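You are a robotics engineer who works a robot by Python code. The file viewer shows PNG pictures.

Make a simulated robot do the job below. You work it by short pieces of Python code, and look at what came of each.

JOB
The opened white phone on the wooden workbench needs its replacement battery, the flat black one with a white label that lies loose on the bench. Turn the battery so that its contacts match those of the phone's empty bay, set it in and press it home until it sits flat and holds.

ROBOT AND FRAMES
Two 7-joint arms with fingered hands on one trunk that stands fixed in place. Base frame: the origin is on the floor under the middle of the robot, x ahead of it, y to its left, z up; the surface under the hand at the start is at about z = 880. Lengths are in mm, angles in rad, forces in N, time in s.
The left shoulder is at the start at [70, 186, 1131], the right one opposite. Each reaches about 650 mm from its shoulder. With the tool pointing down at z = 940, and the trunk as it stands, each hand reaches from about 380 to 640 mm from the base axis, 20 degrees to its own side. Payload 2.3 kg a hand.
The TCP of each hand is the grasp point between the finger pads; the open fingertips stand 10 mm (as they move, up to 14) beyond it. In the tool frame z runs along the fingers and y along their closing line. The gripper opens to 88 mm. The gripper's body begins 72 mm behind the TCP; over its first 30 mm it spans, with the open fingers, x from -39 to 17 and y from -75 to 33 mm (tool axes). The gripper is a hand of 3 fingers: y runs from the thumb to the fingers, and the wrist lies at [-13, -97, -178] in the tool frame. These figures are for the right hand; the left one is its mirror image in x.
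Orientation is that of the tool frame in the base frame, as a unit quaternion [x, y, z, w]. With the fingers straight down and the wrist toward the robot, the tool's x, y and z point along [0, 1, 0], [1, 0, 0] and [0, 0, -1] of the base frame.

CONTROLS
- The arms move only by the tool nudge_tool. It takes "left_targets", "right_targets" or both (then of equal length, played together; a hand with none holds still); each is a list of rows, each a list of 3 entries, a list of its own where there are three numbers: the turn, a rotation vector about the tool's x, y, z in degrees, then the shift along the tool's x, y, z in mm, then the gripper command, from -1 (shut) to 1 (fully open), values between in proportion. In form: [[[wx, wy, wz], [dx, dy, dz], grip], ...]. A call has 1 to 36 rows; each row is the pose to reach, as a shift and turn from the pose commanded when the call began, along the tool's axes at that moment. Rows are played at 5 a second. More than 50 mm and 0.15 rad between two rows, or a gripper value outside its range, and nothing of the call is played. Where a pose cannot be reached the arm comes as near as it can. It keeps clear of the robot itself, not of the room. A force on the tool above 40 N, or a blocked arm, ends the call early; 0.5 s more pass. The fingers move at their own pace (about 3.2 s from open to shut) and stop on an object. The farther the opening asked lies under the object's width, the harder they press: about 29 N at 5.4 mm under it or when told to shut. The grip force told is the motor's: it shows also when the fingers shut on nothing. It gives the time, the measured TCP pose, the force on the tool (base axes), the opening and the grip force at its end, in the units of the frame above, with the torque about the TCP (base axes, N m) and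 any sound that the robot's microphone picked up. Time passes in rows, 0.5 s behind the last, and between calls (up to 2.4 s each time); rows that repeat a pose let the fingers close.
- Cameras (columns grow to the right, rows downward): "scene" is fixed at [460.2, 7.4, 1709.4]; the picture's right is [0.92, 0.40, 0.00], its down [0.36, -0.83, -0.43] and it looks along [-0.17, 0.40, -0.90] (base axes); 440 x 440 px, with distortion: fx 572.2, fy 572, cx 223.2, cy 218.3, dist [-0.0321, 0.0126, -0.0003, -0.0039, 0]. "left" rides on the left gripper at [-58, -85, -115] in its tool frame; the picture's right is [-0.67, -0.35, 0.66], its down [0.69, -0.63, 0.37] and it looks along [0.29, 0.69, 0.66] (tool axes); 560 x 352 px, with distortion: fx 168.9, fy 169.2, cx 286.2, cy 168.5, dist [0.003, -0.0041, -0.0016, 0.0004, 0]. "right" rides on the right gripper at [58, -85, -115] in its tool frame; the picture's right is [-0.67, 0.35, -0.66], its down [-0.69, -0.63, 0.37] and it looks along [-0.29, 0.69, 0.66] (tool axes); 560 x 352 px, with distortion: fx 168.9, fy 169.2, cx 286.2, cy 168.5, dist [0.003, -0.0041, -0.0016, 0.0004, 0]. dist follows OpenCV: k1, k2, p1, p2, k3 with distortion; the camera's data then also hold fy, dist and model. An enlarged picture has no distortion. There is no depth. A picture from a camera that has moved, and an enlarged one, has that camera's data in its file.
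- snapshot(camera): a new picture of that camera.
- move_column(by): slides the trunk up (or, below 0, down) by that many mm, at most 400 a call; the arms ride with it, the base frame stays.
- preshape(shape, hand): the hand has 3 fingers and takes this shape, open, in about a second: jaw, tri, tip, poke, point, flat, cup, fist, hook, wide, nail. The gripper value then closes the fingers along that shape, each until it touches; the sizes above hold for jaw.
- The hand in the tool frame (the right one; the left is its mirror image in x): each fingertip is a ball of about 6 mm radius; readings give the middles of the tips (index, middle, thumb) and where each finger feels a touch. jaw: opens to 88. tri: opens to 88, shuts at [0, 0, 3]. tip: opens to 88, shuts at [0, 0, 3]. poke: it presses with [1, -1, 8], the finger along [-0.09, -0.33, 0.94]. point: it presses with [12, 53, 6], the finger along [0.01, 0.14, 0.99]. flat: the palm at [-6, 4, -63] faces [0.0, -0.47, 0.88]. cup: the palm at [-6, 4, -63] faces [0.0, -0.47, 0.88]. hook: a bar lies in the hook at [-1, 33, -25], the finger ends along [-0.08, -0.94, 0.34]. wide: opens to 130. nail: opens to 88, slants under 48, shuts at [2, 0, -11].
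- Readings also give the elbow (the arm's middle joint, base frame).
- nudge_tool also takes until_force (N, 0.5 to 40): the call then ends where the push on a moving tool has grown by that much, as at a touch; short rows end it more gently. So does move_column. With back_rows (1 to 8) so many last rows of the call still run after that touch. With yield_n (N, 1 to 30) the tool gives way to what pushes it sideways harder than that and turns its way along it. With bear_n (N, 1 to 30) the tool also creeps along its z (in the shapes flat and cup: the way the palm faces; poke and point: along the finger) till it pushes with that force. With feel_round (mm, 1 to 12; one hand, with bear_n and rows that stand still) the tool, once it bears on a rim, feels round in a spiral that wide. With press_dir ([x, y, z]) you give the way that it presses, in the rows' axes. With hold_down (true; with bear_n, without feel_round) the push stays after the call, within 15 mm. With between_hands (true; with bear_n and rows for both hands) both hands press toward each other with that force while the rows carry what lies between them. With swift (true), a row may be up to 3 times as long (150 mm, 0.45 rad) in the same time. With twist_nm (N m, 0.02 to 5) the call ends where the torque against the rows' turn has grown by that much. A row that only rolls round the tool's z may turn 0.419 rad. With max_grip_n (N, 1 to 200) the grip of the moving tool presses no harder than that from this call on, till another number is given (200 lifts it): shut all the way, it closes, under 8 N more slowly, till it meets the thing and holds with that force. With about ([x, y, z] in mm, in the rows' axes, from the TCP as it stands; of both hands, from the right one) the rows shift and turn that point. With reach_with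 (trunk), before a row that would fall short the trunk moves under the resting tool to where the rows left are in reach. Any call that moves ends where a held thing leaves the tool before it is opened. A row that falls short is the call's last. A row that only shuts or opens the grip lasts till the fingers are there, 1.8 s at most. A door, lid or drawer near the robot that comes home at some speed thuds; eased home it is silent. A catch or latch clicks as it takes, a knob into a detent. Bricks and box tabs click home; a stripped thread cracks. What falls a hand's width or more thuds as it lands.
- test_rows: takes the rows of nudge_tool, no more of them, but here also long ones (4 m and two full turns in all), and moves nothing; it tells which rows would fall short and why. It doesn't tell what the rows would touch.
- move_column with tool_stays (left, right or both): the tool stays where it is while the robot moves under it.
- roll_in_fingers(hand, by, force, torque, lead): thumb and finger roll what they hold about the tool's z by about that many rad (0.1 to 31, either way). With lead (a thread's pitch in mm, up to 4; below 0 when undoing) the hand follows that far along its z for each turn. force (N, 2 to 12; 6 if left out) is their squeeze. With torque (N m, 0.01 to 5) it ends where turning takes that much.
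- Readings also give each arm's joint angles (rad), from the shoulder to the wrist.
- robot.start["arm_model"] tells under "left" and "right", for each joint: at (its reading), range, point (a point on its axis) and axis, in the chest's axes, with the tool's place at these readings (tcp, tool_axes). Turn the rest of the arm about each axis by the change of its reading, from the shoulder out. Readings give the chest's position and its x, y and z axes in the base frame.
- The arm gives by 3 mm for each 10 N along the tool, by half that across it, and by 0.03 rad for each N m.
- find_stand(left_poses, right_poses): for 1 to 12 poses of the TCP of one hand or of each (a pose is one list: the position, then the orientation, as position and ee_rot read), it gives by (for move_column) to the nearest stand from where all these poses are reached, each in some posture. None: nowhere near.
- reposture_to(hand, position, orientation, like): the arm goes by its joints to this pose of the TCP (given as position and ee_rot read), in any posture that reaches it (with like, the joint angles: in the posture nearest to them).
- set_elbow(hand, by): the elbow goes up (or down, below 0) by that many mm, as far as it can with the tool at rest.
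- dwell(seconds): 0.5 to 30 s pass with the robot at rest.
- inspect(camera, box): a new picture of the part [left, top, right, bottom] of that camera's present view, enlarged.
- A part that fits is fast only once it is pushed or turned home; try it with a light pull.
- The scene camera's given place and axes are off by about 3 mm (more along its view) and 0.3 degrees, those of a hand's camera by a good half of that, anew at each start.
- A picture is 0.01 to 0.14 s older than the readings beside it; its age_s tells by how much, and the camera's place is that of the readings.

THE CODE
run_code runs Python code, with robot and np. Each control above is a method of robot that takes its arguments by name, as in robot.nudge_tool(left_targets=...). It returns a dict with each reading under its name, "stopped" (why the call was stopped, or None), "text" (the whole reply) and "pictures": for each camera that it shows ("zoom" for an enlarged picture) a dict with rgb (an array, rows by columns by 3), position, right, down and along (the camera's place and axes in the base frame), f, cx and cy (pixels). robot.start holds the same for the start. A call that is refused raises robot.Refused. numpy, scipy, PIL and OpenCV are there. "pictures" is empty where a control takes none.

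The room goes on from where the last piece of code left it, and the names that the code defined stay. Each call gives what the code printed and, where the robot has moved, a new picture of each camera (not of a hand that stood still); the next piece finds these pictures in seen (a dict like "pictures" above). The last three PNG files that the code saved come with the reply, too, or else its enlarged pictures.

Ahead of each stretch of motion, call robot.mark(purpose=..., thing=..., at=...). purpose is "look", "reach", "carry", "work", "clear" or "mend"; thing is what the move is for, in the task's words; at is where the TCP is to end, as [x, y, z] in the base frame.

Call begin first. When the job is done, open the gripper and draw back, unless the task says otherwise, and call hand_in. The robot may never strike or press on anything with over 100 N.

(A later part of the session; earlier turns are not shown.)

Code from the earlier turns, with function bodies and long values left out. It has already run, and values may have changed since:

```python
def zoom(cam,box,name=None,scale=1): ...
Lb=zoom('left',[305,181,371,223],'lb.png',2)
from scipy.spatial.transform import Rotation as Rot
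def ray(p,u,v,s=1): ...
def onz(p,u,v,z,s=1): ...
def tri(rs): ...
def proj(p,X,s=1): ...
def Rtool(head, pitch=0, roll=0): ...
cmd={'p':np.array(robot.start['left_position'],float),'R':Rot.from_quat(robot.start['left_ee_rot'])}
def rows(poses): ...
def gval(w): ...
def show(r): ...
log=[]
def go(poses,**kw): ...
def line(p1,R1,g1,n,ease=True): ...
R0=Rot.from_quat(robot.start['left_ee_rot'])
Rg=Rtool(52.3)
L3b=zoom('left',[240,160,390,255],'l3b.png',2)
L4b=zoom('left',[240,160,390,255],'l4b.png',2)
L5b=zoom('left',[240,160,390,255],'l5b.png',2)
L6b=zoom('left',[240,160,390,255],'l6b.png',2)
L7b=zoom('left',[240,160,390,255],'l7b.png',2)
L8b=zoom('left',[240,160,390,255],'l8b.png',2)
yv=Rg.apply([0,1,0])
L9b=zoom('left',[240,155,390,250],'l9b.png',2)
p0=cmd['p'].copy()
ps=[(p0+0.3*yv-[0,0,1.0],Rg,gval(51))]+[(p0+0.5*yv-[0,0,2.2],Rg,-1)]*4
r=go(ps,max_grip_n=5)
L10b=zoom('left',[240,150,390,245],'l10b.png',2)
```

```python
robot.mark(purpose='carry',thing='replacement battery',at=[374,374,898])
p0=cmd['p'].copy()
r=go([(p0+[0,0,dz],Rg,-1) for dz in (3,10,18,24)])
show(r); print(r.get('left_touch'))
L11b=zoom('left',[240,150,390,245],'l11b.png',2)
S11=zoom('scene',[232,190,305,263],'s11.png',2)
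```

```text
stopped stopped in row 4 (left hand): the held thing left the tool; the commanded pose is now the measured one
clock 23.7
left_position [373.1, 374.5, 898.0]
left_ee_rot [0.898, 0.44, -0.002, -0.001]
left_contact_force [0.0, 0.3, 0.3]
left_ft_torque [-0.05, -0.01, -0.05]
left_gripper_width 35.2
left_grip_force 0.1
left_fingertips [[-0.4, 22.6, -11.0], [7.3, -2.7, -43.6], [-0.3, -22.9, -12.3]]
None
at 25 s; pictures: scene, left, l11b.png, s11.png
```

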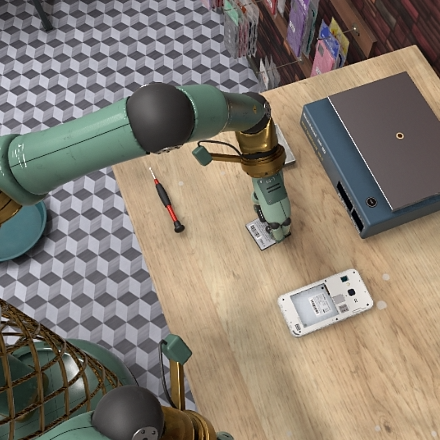

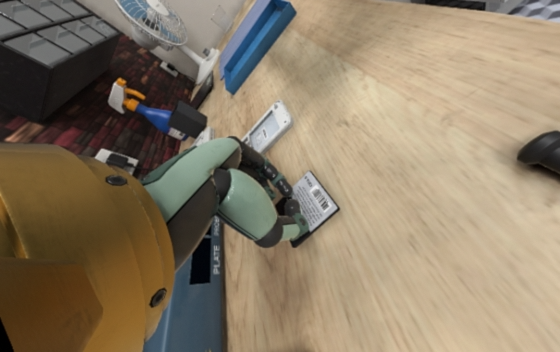

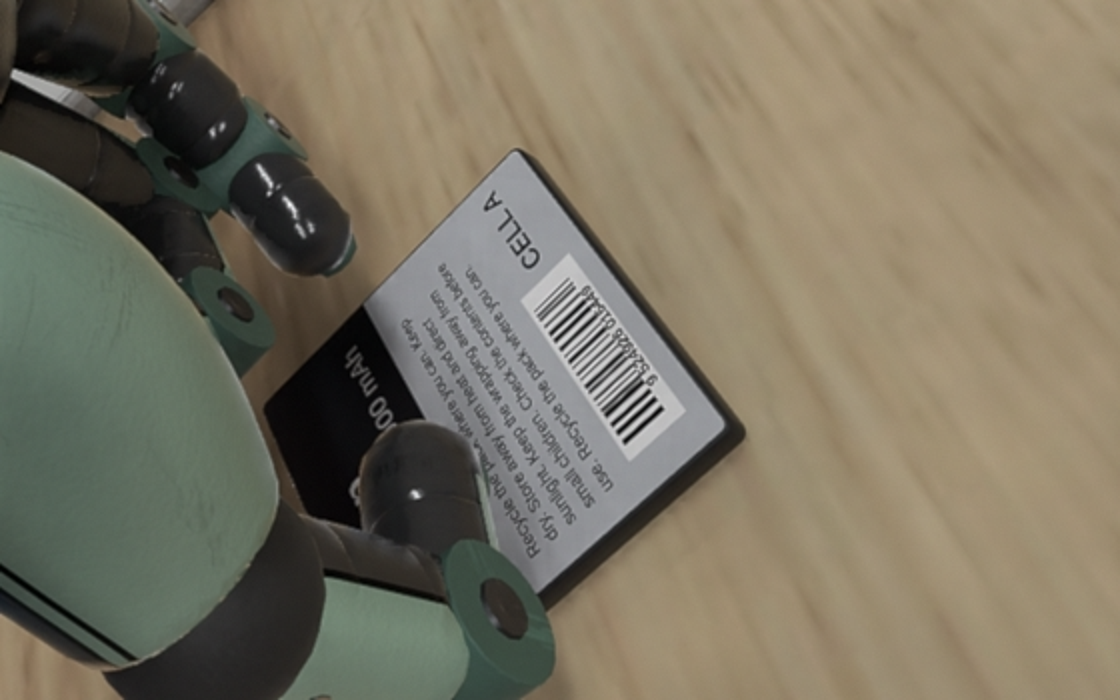

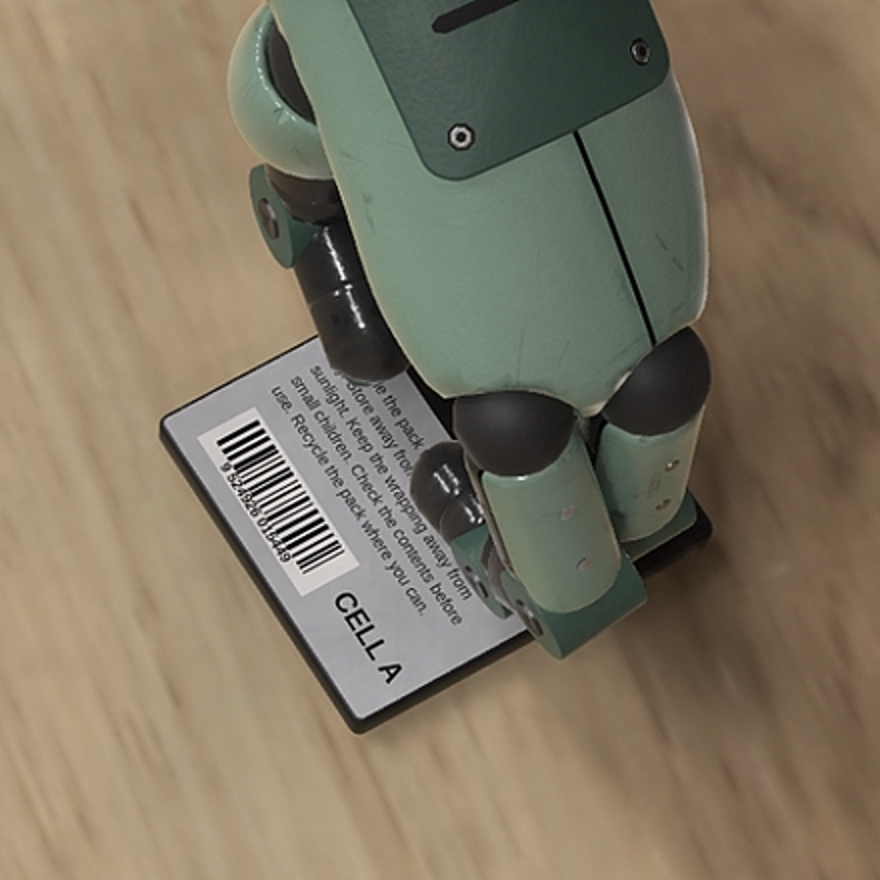

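```python
T1=zoom('left',[262,165,306,193],'t1.png',2)
T2=zoom('scene',[250,208,282,240],'t2.png',2)
T3=zoom('left',[275,198,319,226],'t3.png',2)
R=Rot.from_quat(r['left_ee_rot']);P=np.array(r['left_position'])
for tp in r['left_fingertips']:
    X=P+R.apply(tp); print(X,proj(T1,X,2),proj(T2,X,2),proj(T3,X,2),[2*T['f']/((X-T['position'])@T['along']) for T in (T1,T2,T3)])
X=P+R.apply(r['left_fingertips'][0])
for T in (T1,T2):
  for a in np.eye(3): print(proj(T,X+R.apply(a),2)-proj(T,X,2))
for rr,LL in ((log[-2],L10b),(log[-3],L9b),(log[-4],L8b),(log[2],L4b)):
    R_=Rot.from_quat(rr['left_ee_rot']);P_=np.array(rr['left_position'])
    print([proj(LL,P_+R_.apply(tp),2) for tp in rr['left_fingertips']],[proj(LL,P_+R_.apply(tp),2) for tp in rr['left_touch'] if tp is not None])
```

```text
[390.76 360.33 908.92] [427.52 357.78] [647.29 787.06] [ 100.1  -468.52] [np.float64(26.38097548477562), np.float64(17.96573920044241), np.float64(26.468532655319184)]
[375.63 381.92 941.59] [-236.92  754.47] [580.17 111.72] [-566.55  -70.52] [np.float64(34.30220372177301), np.float64(18.35097199135002), np.float64(34.41605106236967)]
[354.87 388.3  910.38] [ 875.04 1357.78] [238.38 130.92] [549.1  534.79] [np.float64(33.11697501729214), np.float64(17.644596234059982), np.float64(33.22688864164425)]
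[-17.27  17.62]
[ -8.35 -17.64]
[18.03  8.52]
[15.42 -7.89]
[ 9.23 14.47]
[-1.5   7.19]
[array([284.62, 180.9 ]), array([ 87.39, 342.31]), array([447.21, 551.88])] [array([297.73, 194.86]), array([452.55, 528.22])]
[array([278.41, 142.08]), array([ 50.57, 285.07]), array([463.26, 541.49])] [array([325.  , 144.62])]
[array([277.34,  98.38]), array([ 64.62, 240.45]), array([462.76, 463.04])] [array([299.54, 134.97]), array([458.64, 458.65])]
[array([378.82, 132.87]), array([308.55, 203.45]), array([548.06, 520.79])] [array([404.63, 160.31]), array([333.87, 223.48]), array([553.99, 508.32])]
at 25 s; pictures: t1.png, t2.png, t3.png
```

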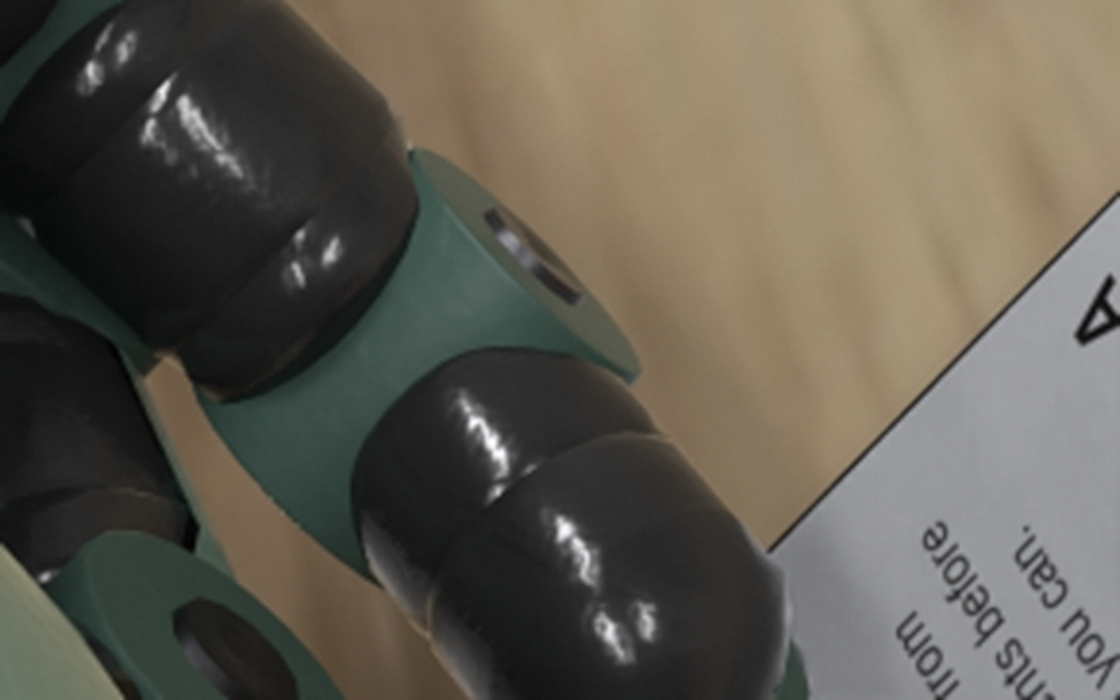

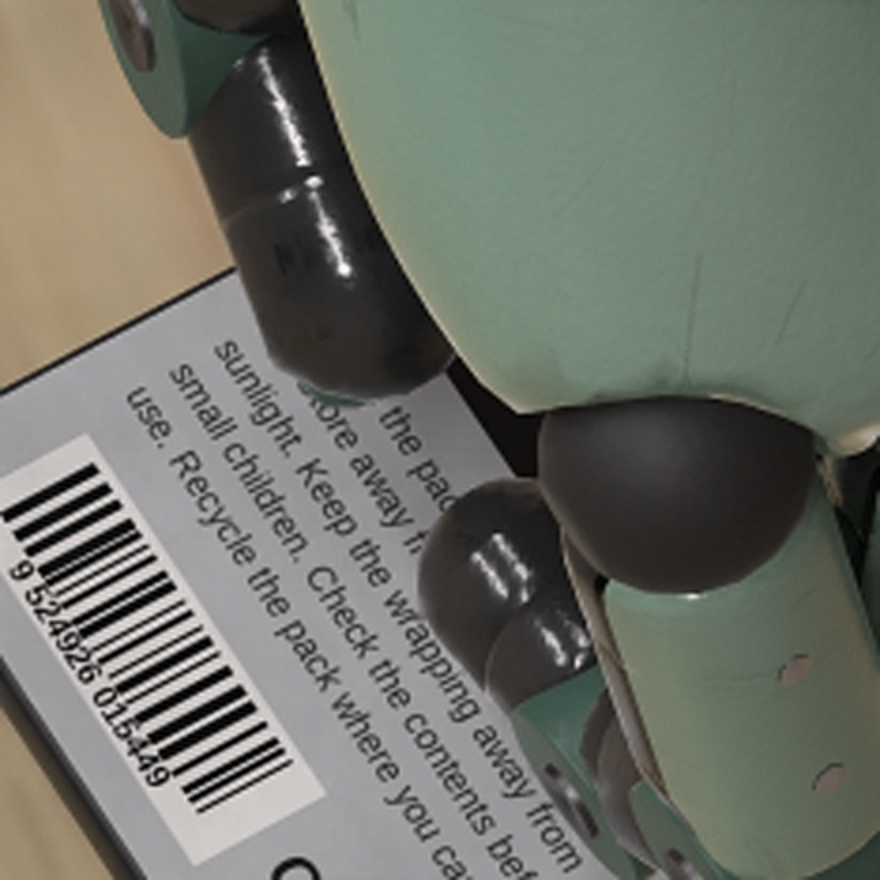

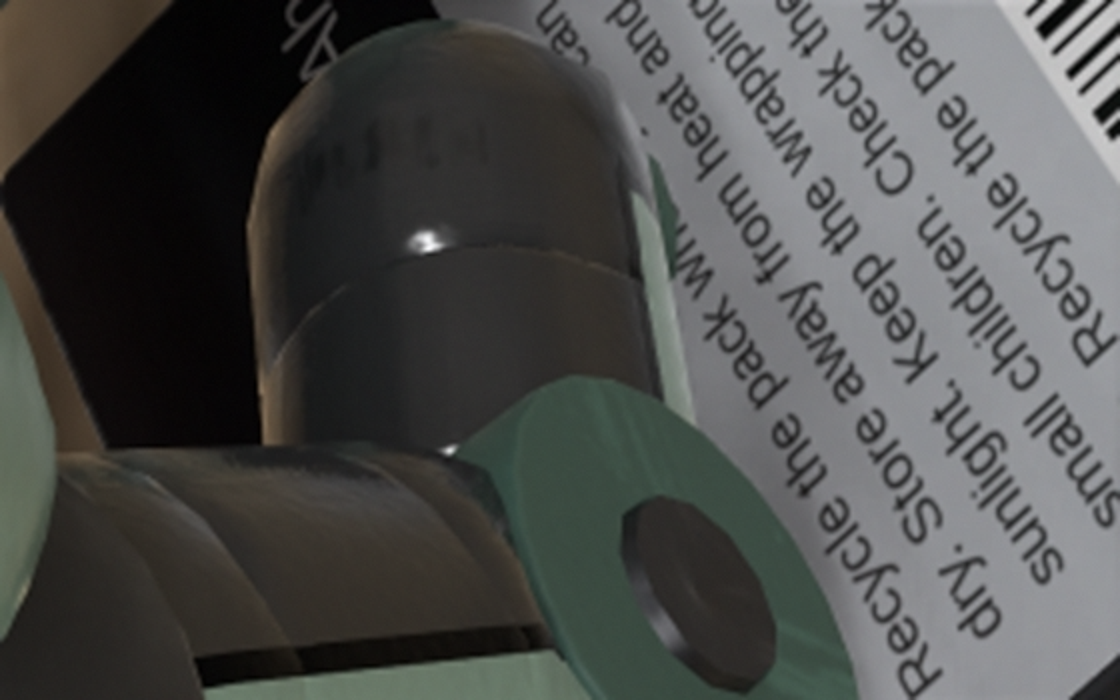

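```python
cs=np.array([onz(L11b,*uv,884.3,2) for uv in [(516,146),(733,419),(262,408)]])
cb=(cs[1]+cs[2])/2
h1=np.degrees(np.arctan2(*(cs[2]-cs[0])[1::-1])); h2=np.degrees(np.arctan2(*(cs[1]-cs[0])[1::-1]))-90
print(cs,cb,h1,h2,np.linalg.norm(cs[0]-cs[1]))
hd=(h1+h2)/2-0.3
Rg=Rtool(hd,-1.0,0.8)
u=np.array([np.cos(np.radians(hd)),np.sin(np.radians(hd)),0]); yv=np.array([u[1],-u[0],0])
xy=(cb-6*u+0.3*yv)[:2]; print(xy)
robot.mark(purpose='mend',thing='replacement battery',at=[float(xy[0]),float(xy[1]),896])
r=go(line(np.r_[xy,903],Rg,0.0,2,ease=False))
r=robot.preshape(shape='jaw',hand='left'); cmd['g']=1
r=go(line(np.r_[xy,896],Rg,gval(53),7,ease=False)); show(r)
L12b=zoom('left',[240,160,390,255],'l12b.png',2)
S12=zoom('scene',[232,190,305,263],'s12.png',2)
```

```text
[[379.33 340.11 884.3 ]
 [338.45 368.83 884.3 ]
 [411.24 385.08 884.3 ]] [374.85 376.96 884.3 ] 54.639920132901906 54.90563893707042 49.962083319347414
[371.61 371.9 ]
stopped None
clock 30.0
left_position [369.9, 372.7, 896.2]
left_ee_rot [0.889, 0.457, 0.006, -0.01]
left_contact_force [0.2, 0.1, -0.2]
left_ft_torque [-0.03, 0.01, 0.0]
left_gripper_width 56.1
left_grip_force 2.6
left_fingertips [[-5.3, 34.2, 3.4], [8.8, 32.3, 2.3], [-0.1, -33.1, 3.6]]
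at 30 s; pictures: scene, left, l12b.png, s12.png
```

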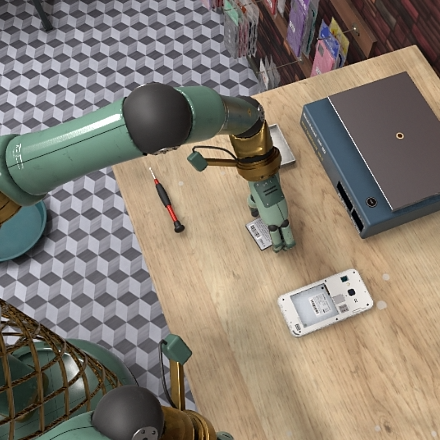

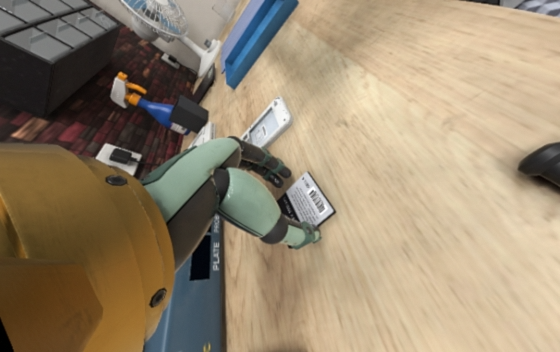

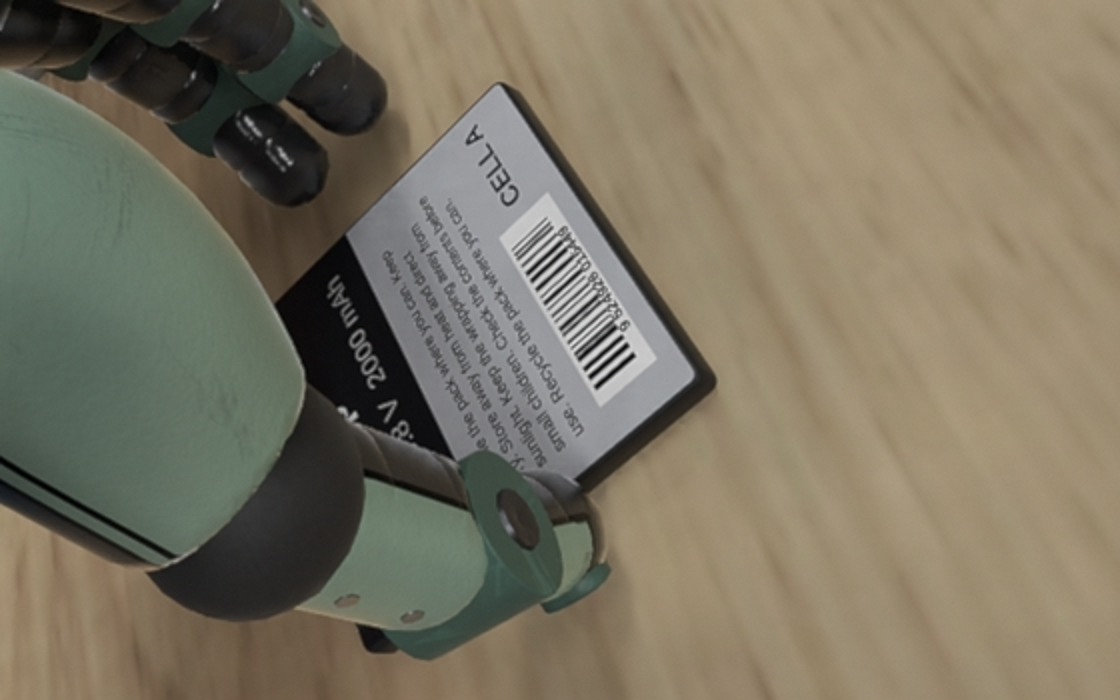

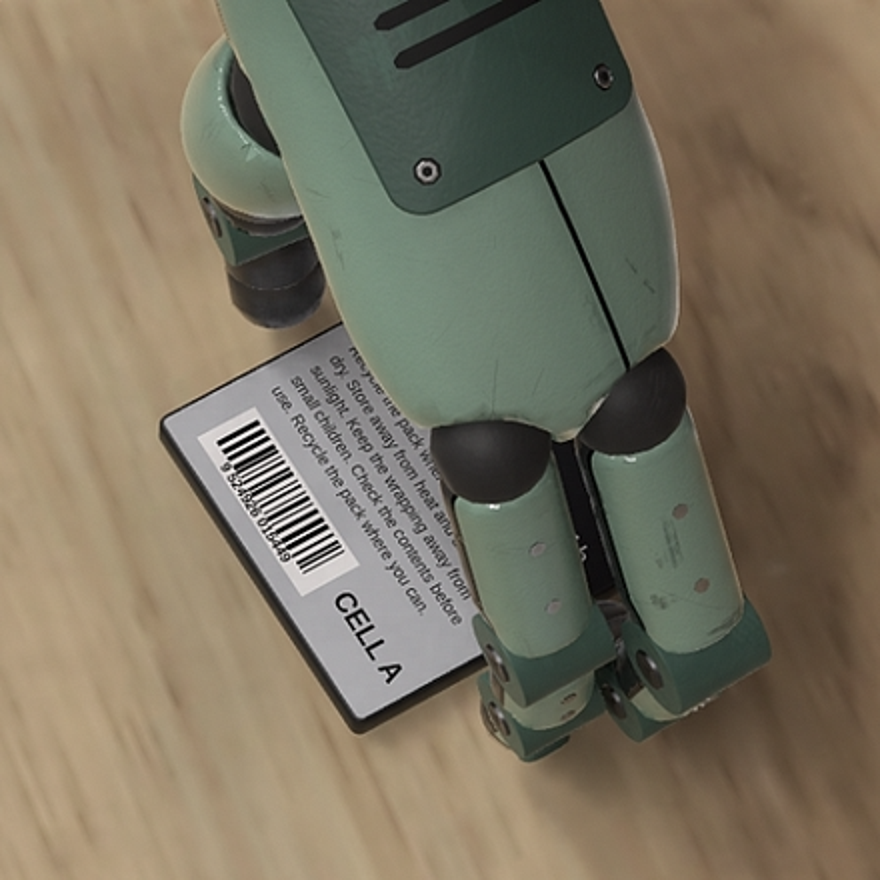

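```python
L13=zoom('left',[250,162,375,241],'l13.png',2)
S13=zoom('scene',[232,190,305,263],'s13.png',2)
R=Rot.from_quat(r['left_ee_rot']);P=np.array(r['left_position'])
cs=np.array([onz(L12b,*uv,884.3,2) for uv in [(499,79),(702,372),(345,235)]])
print(R.inv().apply(cs-P))
print(L12b['position'],L13['position'])
def ontool(p,u,v,zt,R,P,s=2):
    o,d=ray(p,u,v,s); o=R.inv().apply(o-P); d=R.inv().apply(d); return o+d*(zt-o[2])/d[2]
print(ontool(L12b,349,97,3.4,R,P),ontool(L12b,291,168,2.3,R,P),ontool(L12b,554,525,3.6,R,P))
```

```text
[[-22.03  27.48  11.13]
 [-22.3  -22.57  11.74]
 [ 10.37  27.1   11.78]]
[ 268.9  370.1 1011.8] [ 268.9  370.1 1011.8]
[-4.38 37.98  3.4 ] [ 8.48 35.12  2.3 ] [ -1.72 -29.08   3.6 ]
at 30 s; pictures: l13.png, s13.png
```

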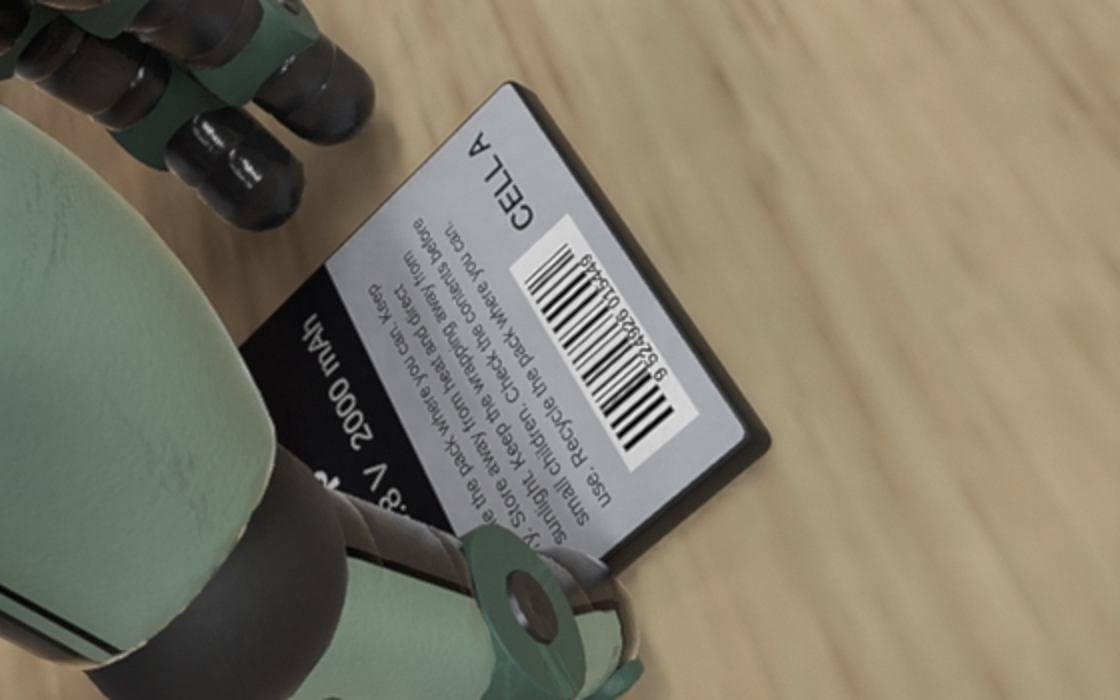

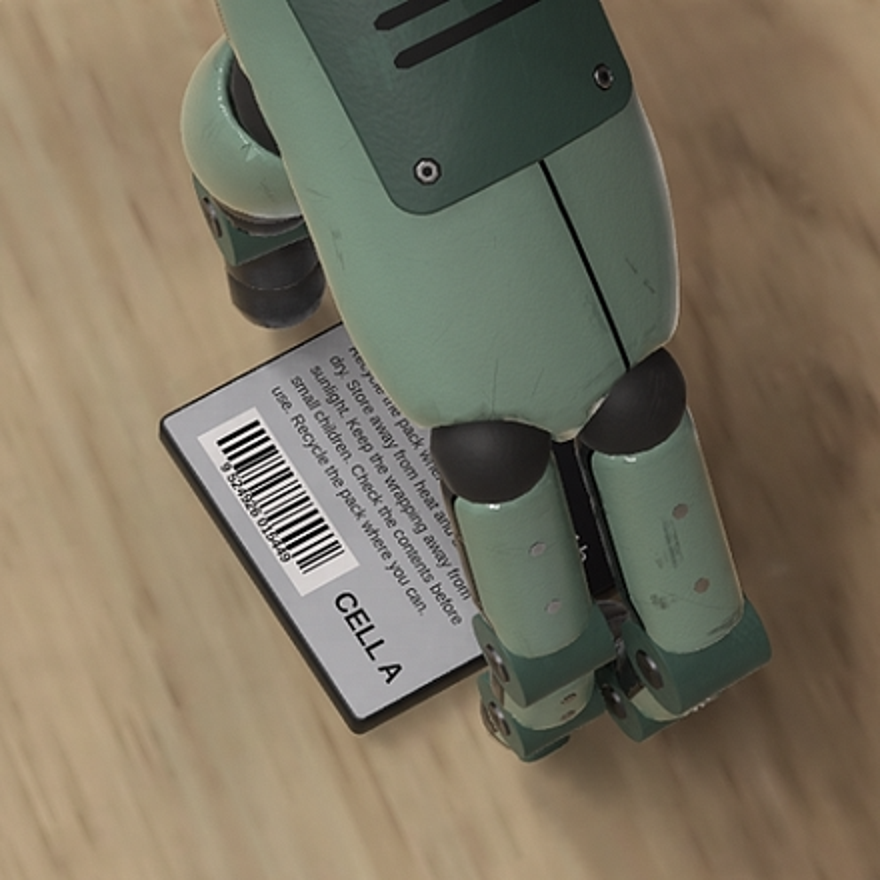

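```python
def camR(p): return Rot.from_matrix(np.c_[p['right'],p['down'],p['along']])
Rtc=R0.inv()*camR(Lb); ptc=R0.inv().apply(Lb['position']-robot.start['left_position'])
def tcp_of(p):
    R=camR(p)*Rtc.inv(); return p['position']-R.apply(ptc),R
print(tcp_of(L13)[0])
def tipsw(r):
    R=Rot.from_quat(r['left_ee_rot']);P=np.array(r['left_position'])
    print('tips',[P+R.apply(t) for t in r['left_fingertips']])
    if r.get('left_touch'): print('touch',r['left_touch'],[None if t is None else P+R.apply(t) for t in r['left_touch']])
    print('mean',r.get('left_mean force'),'torque tool',R.inv().apply(r['left_ft_torque']))
Rg=Rtool(hd,0,0.6)
robot.mark(purpose='mend',thing='replacement battery',at=[371.3,372.1,889])
p1=np.r_[xy-0.4*yv[:2],890.5]
r=go(line(p1,Rg,gval(53),2,ease=False)+[(p1,Rg,gval(53))]*4,bear_n=6); show(r); tipsw(r)
L14=zoom('left',[250,162,375,241],'l14.png',2)
S14=zoom('scene',[232,190,305,263],'s14.png',2)
print(tcp_of(L14)[0])
```

```text
[372.12 368.94 895.38]
stopped None
clock 31.3
left_position [371.4, 371.6, 889.9]
left_ee_rot [0.89, 0.457, 0.0, 0.0]
left_contact_force [-0.7, -0.2, 7.4]
left_ft_torque [-0.1, -0.08, -0.01]
left_gripper_width 54.0
left_grip_force 0.1
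left_fingertips [[-4.9, 31.8, 2.7], [9.2, 32.6, 3.3], [-0.1, -33.1, 3.6]]
tips [array([394.39, 349.09, 887.2 ]), array([403.25, 360.08, 886.6 ]), array([344.44, 390.81, 886.3 ])]
touch [[-7.9, 35.0, 9.6], [7.2, 32.6, 10.5], [-4.1, -36.1, 9.4]] [array([395.24, 344.79, 880.3 ]), array([402.09, 358.46, 879.4 ]), array([339.67, 389.3 , 880.5 ])]
mean [-0.39, 0.42, 7.45] torque tool [-0.12 -0.03  0.01]
[371.28 371.17 888.32]
at 31 s; pictures: scene, left, l14.png, s14.png
```

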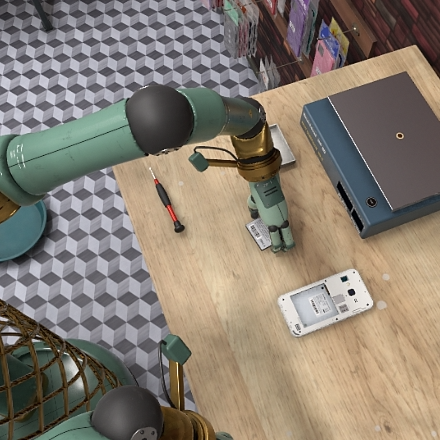

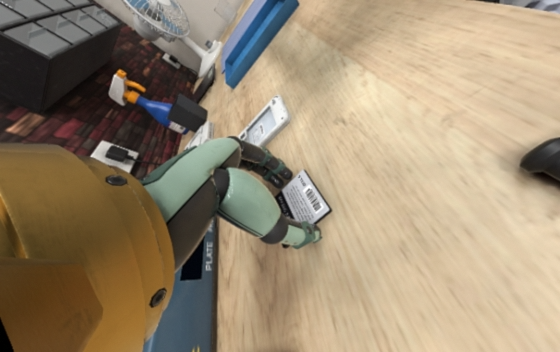

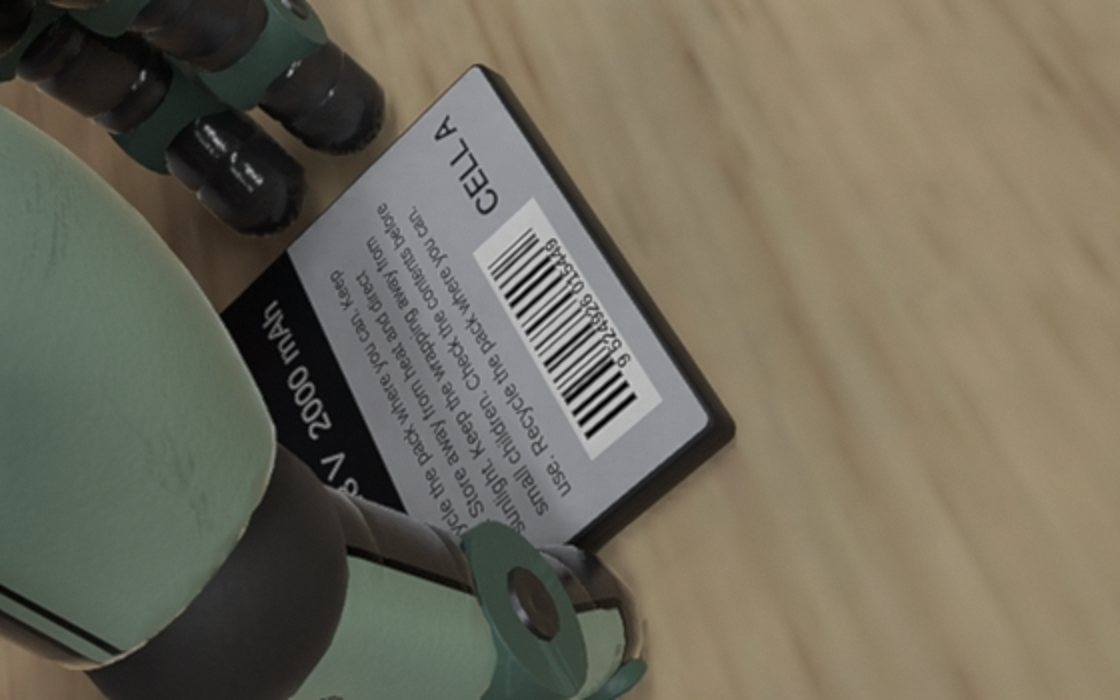

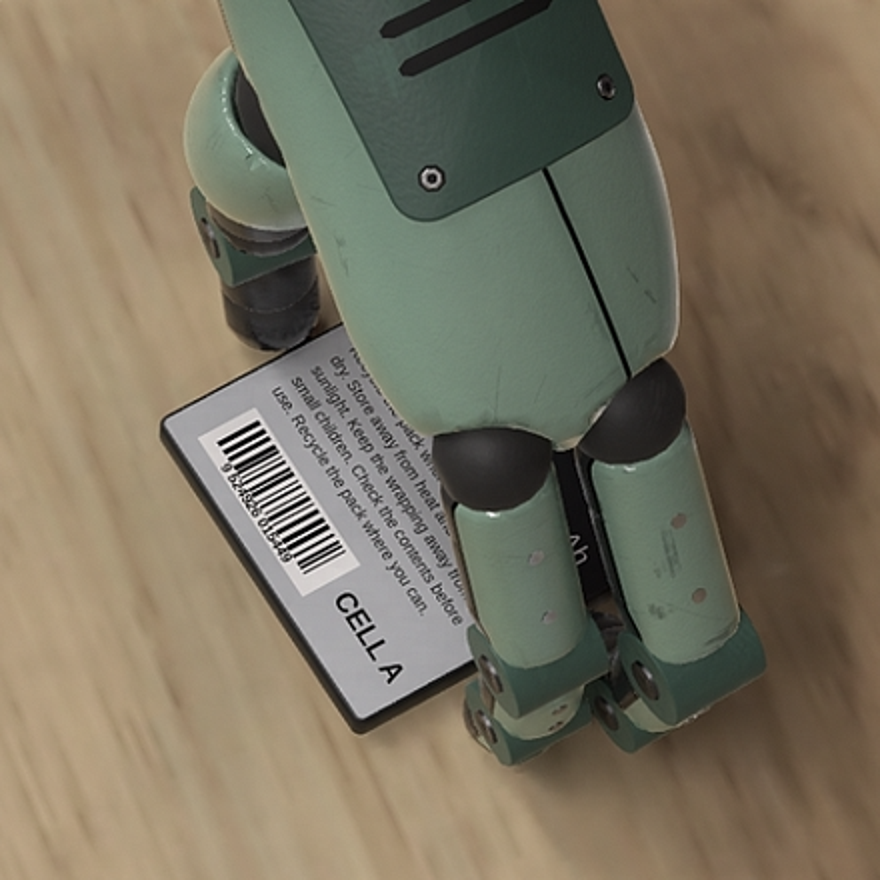

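```python
robot.mark(purpose='mend',thing='replacement battery',at=[371.4,371.6,889.5])
p0=cmd['p'].copy()
r=go([(p0-[0,0,0.3],Rg,-1)]*4,max_grip_n=3); show(r); tipsw(r)
L15=zoom('left',[250,162,375,241],'l15.png',2)
S15=zoom('scene',[232,190,305,263],'s15.png',2)
print(tcp_of(L15)[0])
```

```text
stopped None
clock 32.9
left_position [372.3, 371.2, 889.6]
left_ee_rot [0.89, 0.457, -0.001, -0.001]
left_contact_force [1.0, -1.0, 6.1]
left_ft_torque [-0.12, -0.1, -0.03]
left_gripper_width 48.4
left_grip_force 3.1
left_fingertips [[-5.5, 29.3, 2.6], [8.4, 29.6, 2.7], [-0.3, -31.1, 2.7]]
tips [array([392.9 , 349.66, 886.93]), array([401.24, 360.78, 886.81]), array([346.84, 389.08, 886.98])]
touch [[-7.6, 30.6, 9.4], [8.6, 28.0, 8.7], [-1.4, -28.5, 7.4]] [array([392.71, 347.2 , 880.12]), array([400.04, 361.88, 880.82]), array([348.3 , 386.68, 882.28])]
mean [0.92, -0.54, 6.09] torque tool [-0.15 -0.04  0.03]
[372.89 369.34 888.36]
at 33 s; pictures: scene, left, l15.png, s15.png
```

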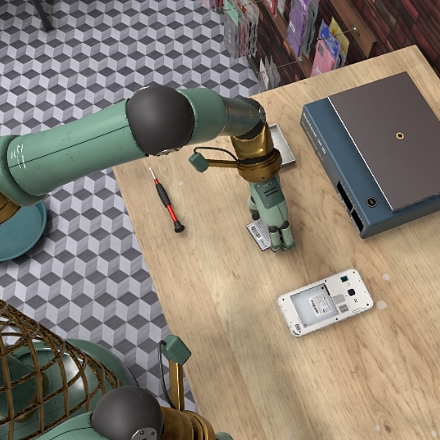

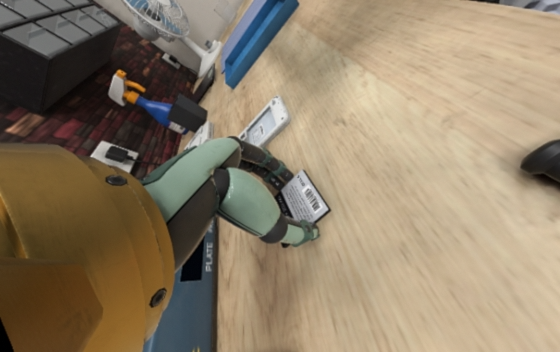

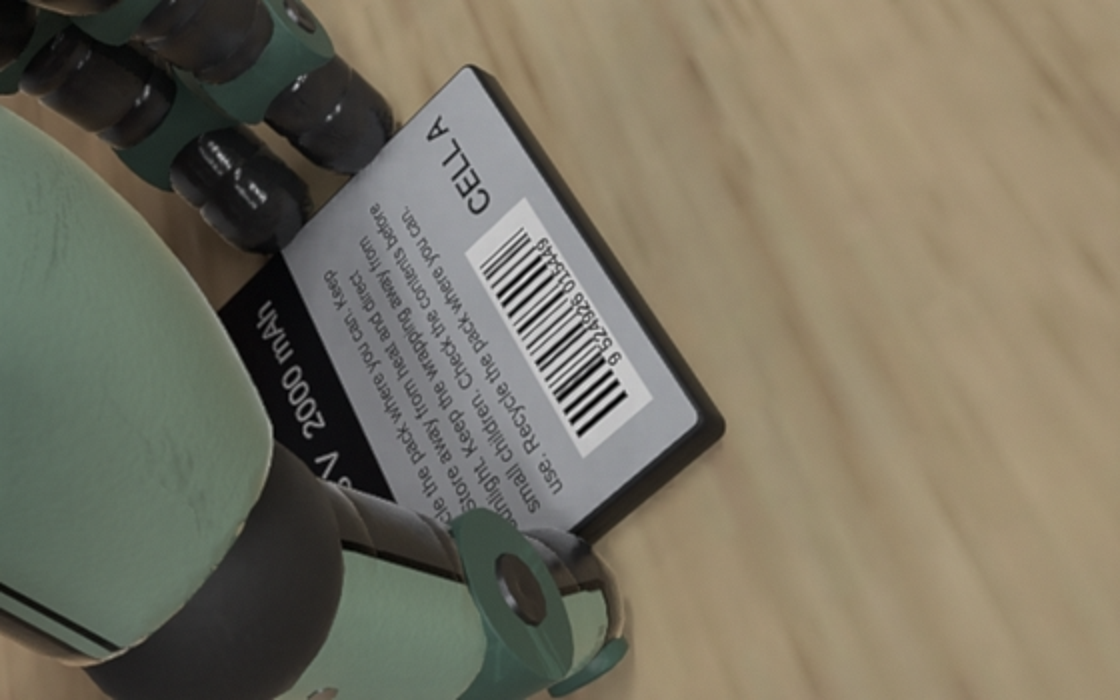

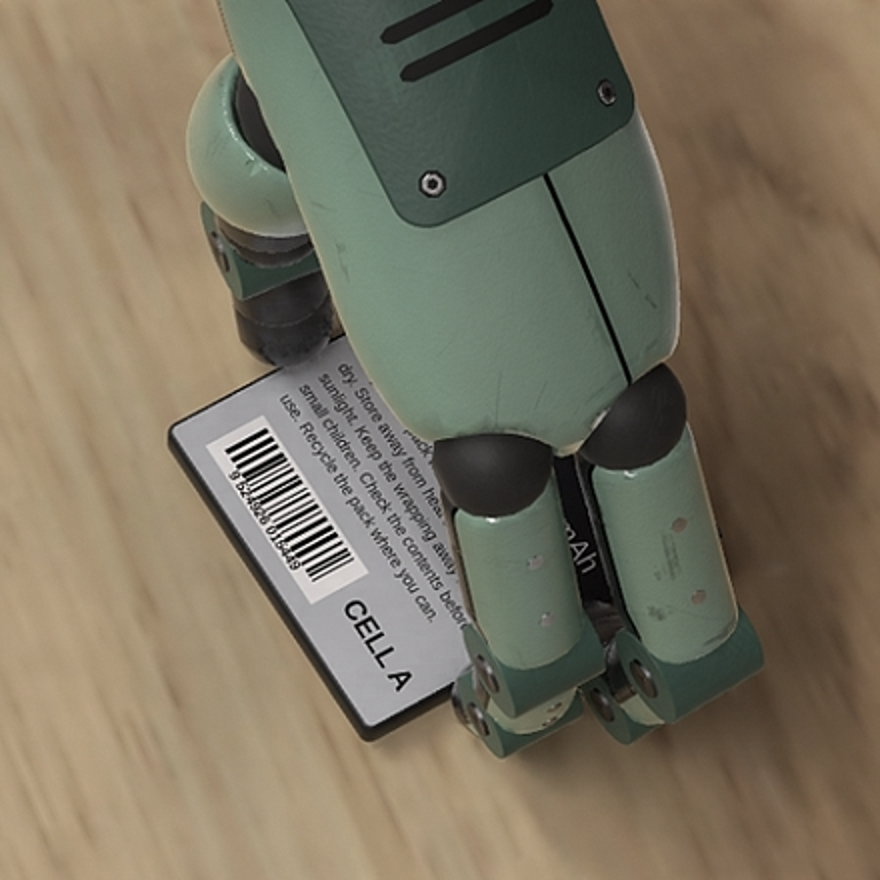

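```python
robot.mark(purpose='carry',thing='replacement battery',at=[372,371,897])
p0=cmd['p'].copy()
r=go([(p0+[0,0,dz],Rg,-1) for dz in (1.5,3,5.5,9)]); show(r); tipsw(r)
L16=zoom('left',[250,162,375,241],'l16.png',2)
S16=zoom('scene',[232,190,305,263],'s16.png',2)
print(tcp_of(L16)[0])
```

```text
stopped stopped in row 4 (left hand): the held thing left the tool; the commanded pose is now the measured one
clock 34.4
left_position [371.5, 371.3, 896.6]
left_ee_rot [0.889, 0.458, -0.002, -0.003]
left_contact_force [0.3, -0.9, 0.1]
left_ft_torque [0.01, -0.04, 0.0]
left_gripper_width 29.9
left_grip_force 0.1
left_fingertips [[-5.3, 20.4, 4.0], [9.0, 21.7, 3.6], [0.4, -21.8, 3.7]]
tips [array([385.01, 355.16, 892.46]), array([394.37, 366.04, 892.84]), array([353.96, 384.29, 893.06])]
mean None torque tool [-0.03  0.03 -0.  ]
[372.06 370.13 894.98]
at 35 s; pictures: scene, left, l16.png, s16.png
```

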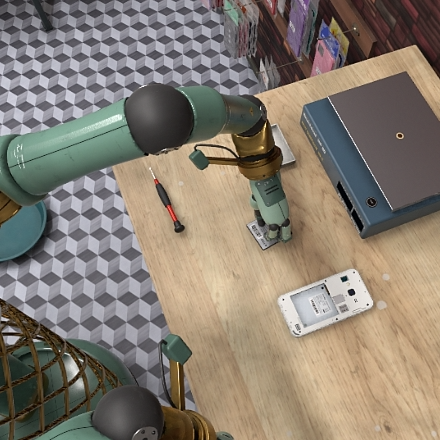

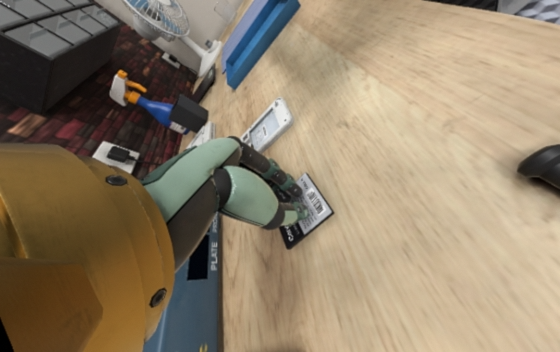

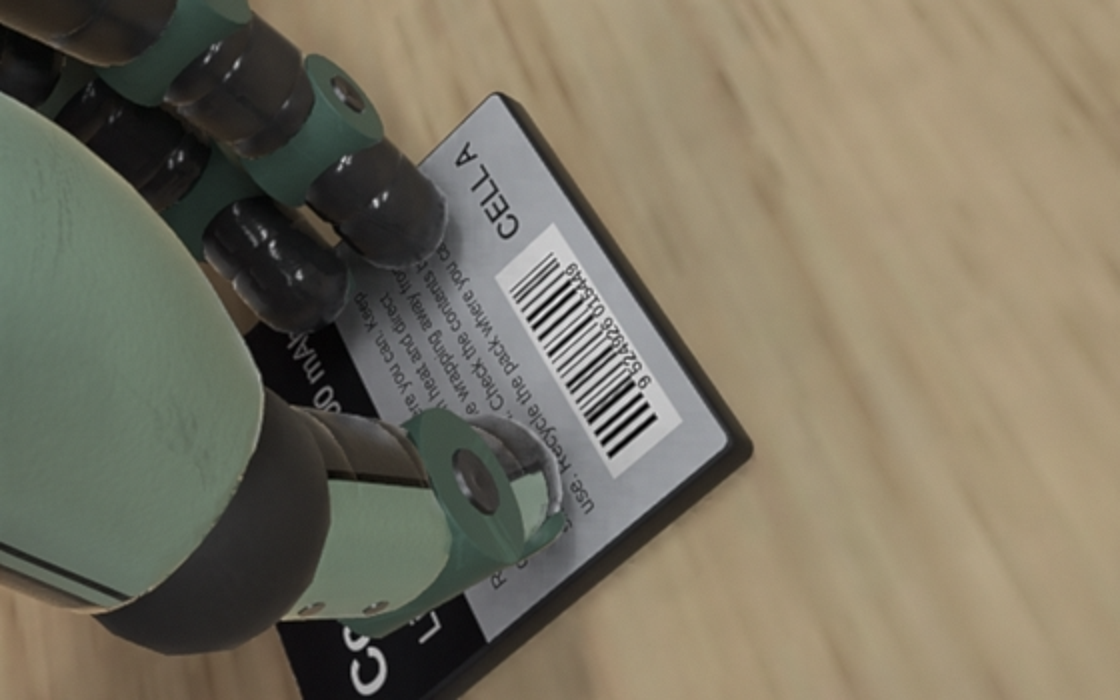

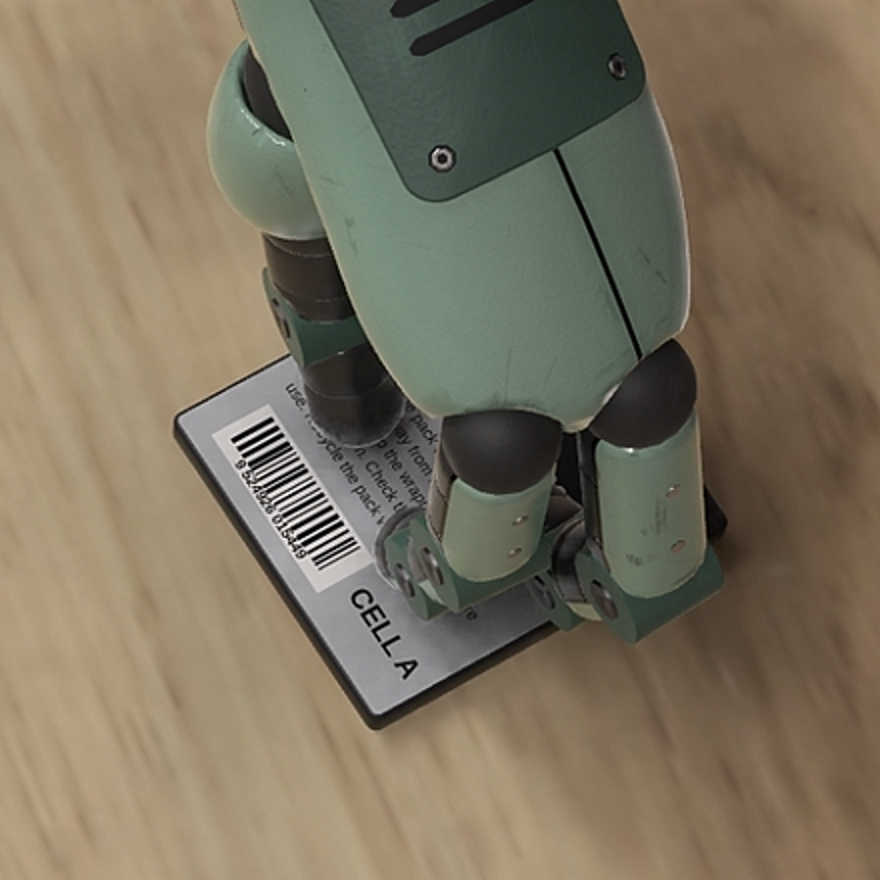

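```python
L17=zoom('left',[255,162,390,254],'l17.png',2)
S17=zoom('scene',[232,190,305,263],'s17.png',2)
for rr,LL in ((log[1],L3b),(log[2],L4b),(log[3],L5b),(log[4],L6b),(log[5],L7b),(log[6],L8b),(log[7],L9b),(log[8],L10b),(log[9],L11b),(log[11],L12b),(log[12],L14),(log[13],L15),(log[14],L16),(log[14],L17)):
    R_=Rot.from_quat(rr['left_ee_rot']);P_=np.array(rr['left_position'])
    print(R_.inv().apply(LL['position']-P_), np.degrees((R_.inv()*camR(LL)*Rtc.inv()).as_rotvec()), P_)
print(L17['rgb'].shape)
```

```text
[ -57.88  -85.22 -115.93] [ 0.22 -0.17  0.09] [370.2 369.1 889.9]
[ -57.55  -84.48 -115.85] [ 0.21 -0.1   0.03] [369.3 369.6 890.1]
[ -56.74  -84.6  -114.85] [ 0.06 -0.19 -0.03] [369.9 369.8 904.3]
[ -56.98  -85.05 -116.25] [ 0.1  -0.24  0.08] [372.3 375.9 897.7]
[ -57.58  -85.96 -116.35] [ 0.05 -0.16  0.16] [372.6 374.3 879. ]
[ -56.05  -84.99 -114.95] [-0.03 -0.21  0.2 ] [371.5 373.9 878. ]
[ -58.76  -85.52 -115.39] [ 0.2  -0.09 -0.01] [372.9 374.6 878.5]
[ -58.34  -84.86 -116.3 ] [0.19 0.01 0.03] [374.3 373.9 876.2]
[ -57.62  -84.92 -115.54] [-0.02 -0.05  0.26] [373.1 374.5 898. ]
[ -58.6   -82.05 -115.78] [0.15 0.01 0.06] [369.9 372.7 896.2]
[ -57.23  -85.83 -115.  ] [ 0.17 -0.01  0.04] [371.4 371.6 889.9]
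[ -57.78  -84.71 -115.22] [ 0.05 -0.09  0.06] [372.3 371.2 889.6]
[ -57.1   -85.09 -114.95] [ 0.13 -0.07  0.2 ] [371.5 371.3 896.6]
[ -57.04  -85.   -114.85] [ 0.13 -0.07  0.21] [371.5 371.3 896.6]
(350, 560, 3)
at 35 s; pictures: l17.png, s17.png
```

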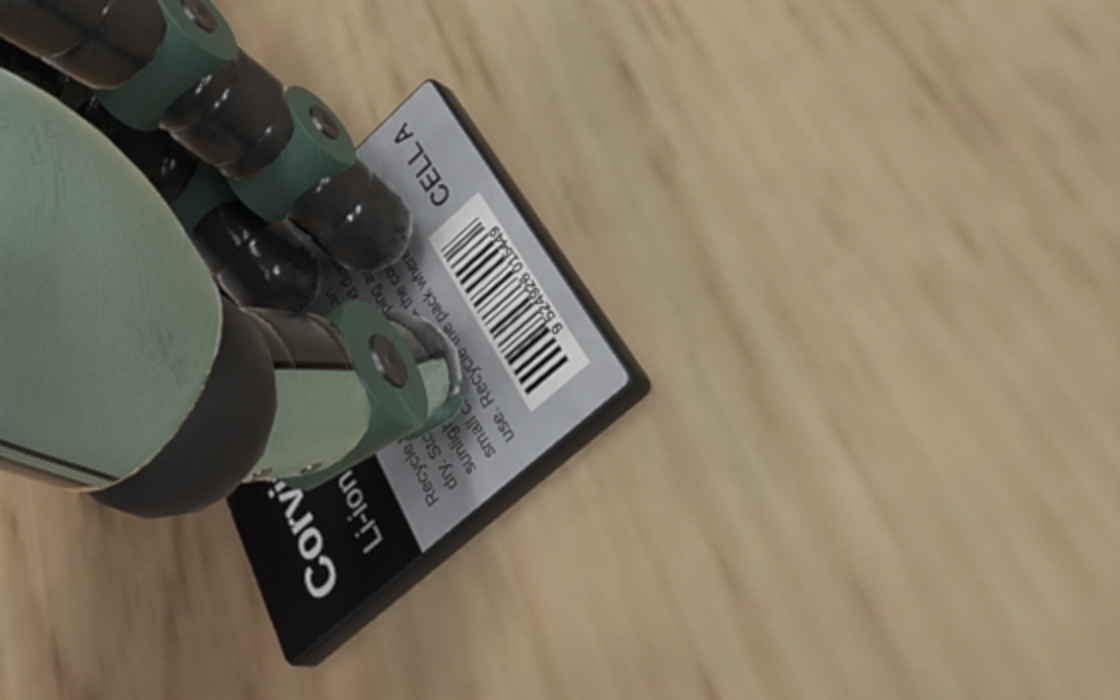

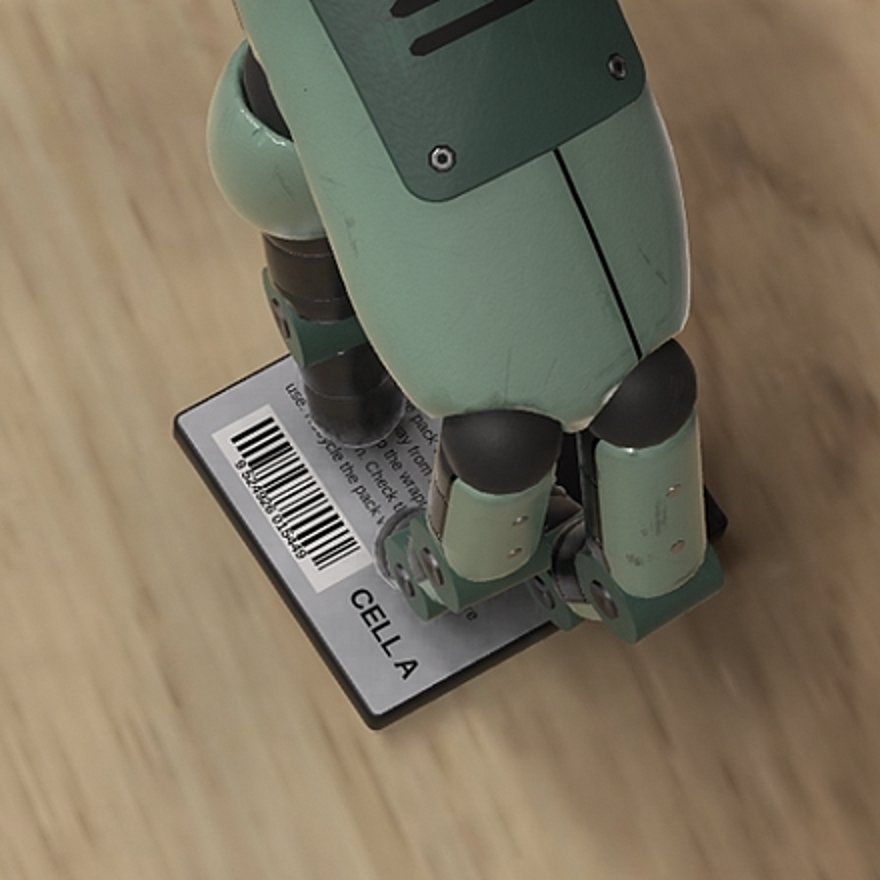

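```python
ptc=np.array([-57.5,-85.1,-115.5]); Rtc=Rot.from_rotvec(np.radians([.11,-.1,.09]))*Rtc
cs=np.array([onz(L17,*uv,884.3,2) for uv in [(429,76),(637,373),(288,666)]])
cb=(cs[0]+cs[2])/2
h1=np.degrees(np.arctan2(*(cs[2]-cs[1])[1::-1])); h2=np.degrees(np.arctan2(*(cs[1]-cs[0])[1::-1]))-90
print(cs,cb,h1,h2,np.linalg.norm(cs[0]-cs[1]),np.linalg.norm(cs[2]-cs[1]))
hd=(h1+h2)/2-0.3
Rg=Rtool(hd,0,-1.4)
u=np.array([np.cos(np.radians(hd)),np.sin(np.radians(hd)),0]); yv=np.array([u[1],-u[0],0])
xy=(cb-1.0*u)[:2]; print(xy)
robot.mark(purpose='mend',thing='replacement battery',at=[float(xy[0]),float(xy[1]),886])
r=go(line(np.r_[xy,902],Rg,0.0,2,ease=False))
r=robot.preshape(shape='nail',hand='left'); cmd['g']=1
ps=[(np.r_[xy,z],Rg,gval(w)) for z,w in [(901,80),(900,73),(898,66),(895,60),(892,53.5),(889,53.5),(886,53.5)]]
r=go(ps); show(r); tipsw(r)
L18=zoom('left',[245,155,380,240],'l18.png',2)
S18=zoom('scene',[232,190,305,263],'s18.png',2)
print(tcp_of(L18)[0])
```

```text
[[380.66 341.53 884.3 ]
 [339.65 369.76 884.3 ]
 [371.49 415.37 884.3 ]] [376.07 378.45 884.3 ] 55.08920499488681 55.45956034212617 49.78024013864827 55.62051997085888
[375.5  377.63]
stopped None
clock 39.3
left_position [377.1, 378.7, 885.7]
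left_ee_rot [0.888, 0.461, 0.006, 0.01]
left_contact_force [-0.5, -0.1, 0.8]
left_ft_torque [0.0, -0.02, -0.02]
left_gripper_width 53.6
left_grip_force 0.1
left_fingertips [[-0.6, 31.4, -7.2], [8.1, -2.9, -39.1], [-0.4, -33.3, -7.3]]
tips [array([402.29, 360.23, 893.63]), array([378.61, 387.47, 924.73]), array([349.5 , 397.62, 892.22])]
mean None torque tool [-0.02  0.01  0.02]
[377.39 379.54 885.43]
at 39 s; pictures: scene, left, l18.png, s18.png
```

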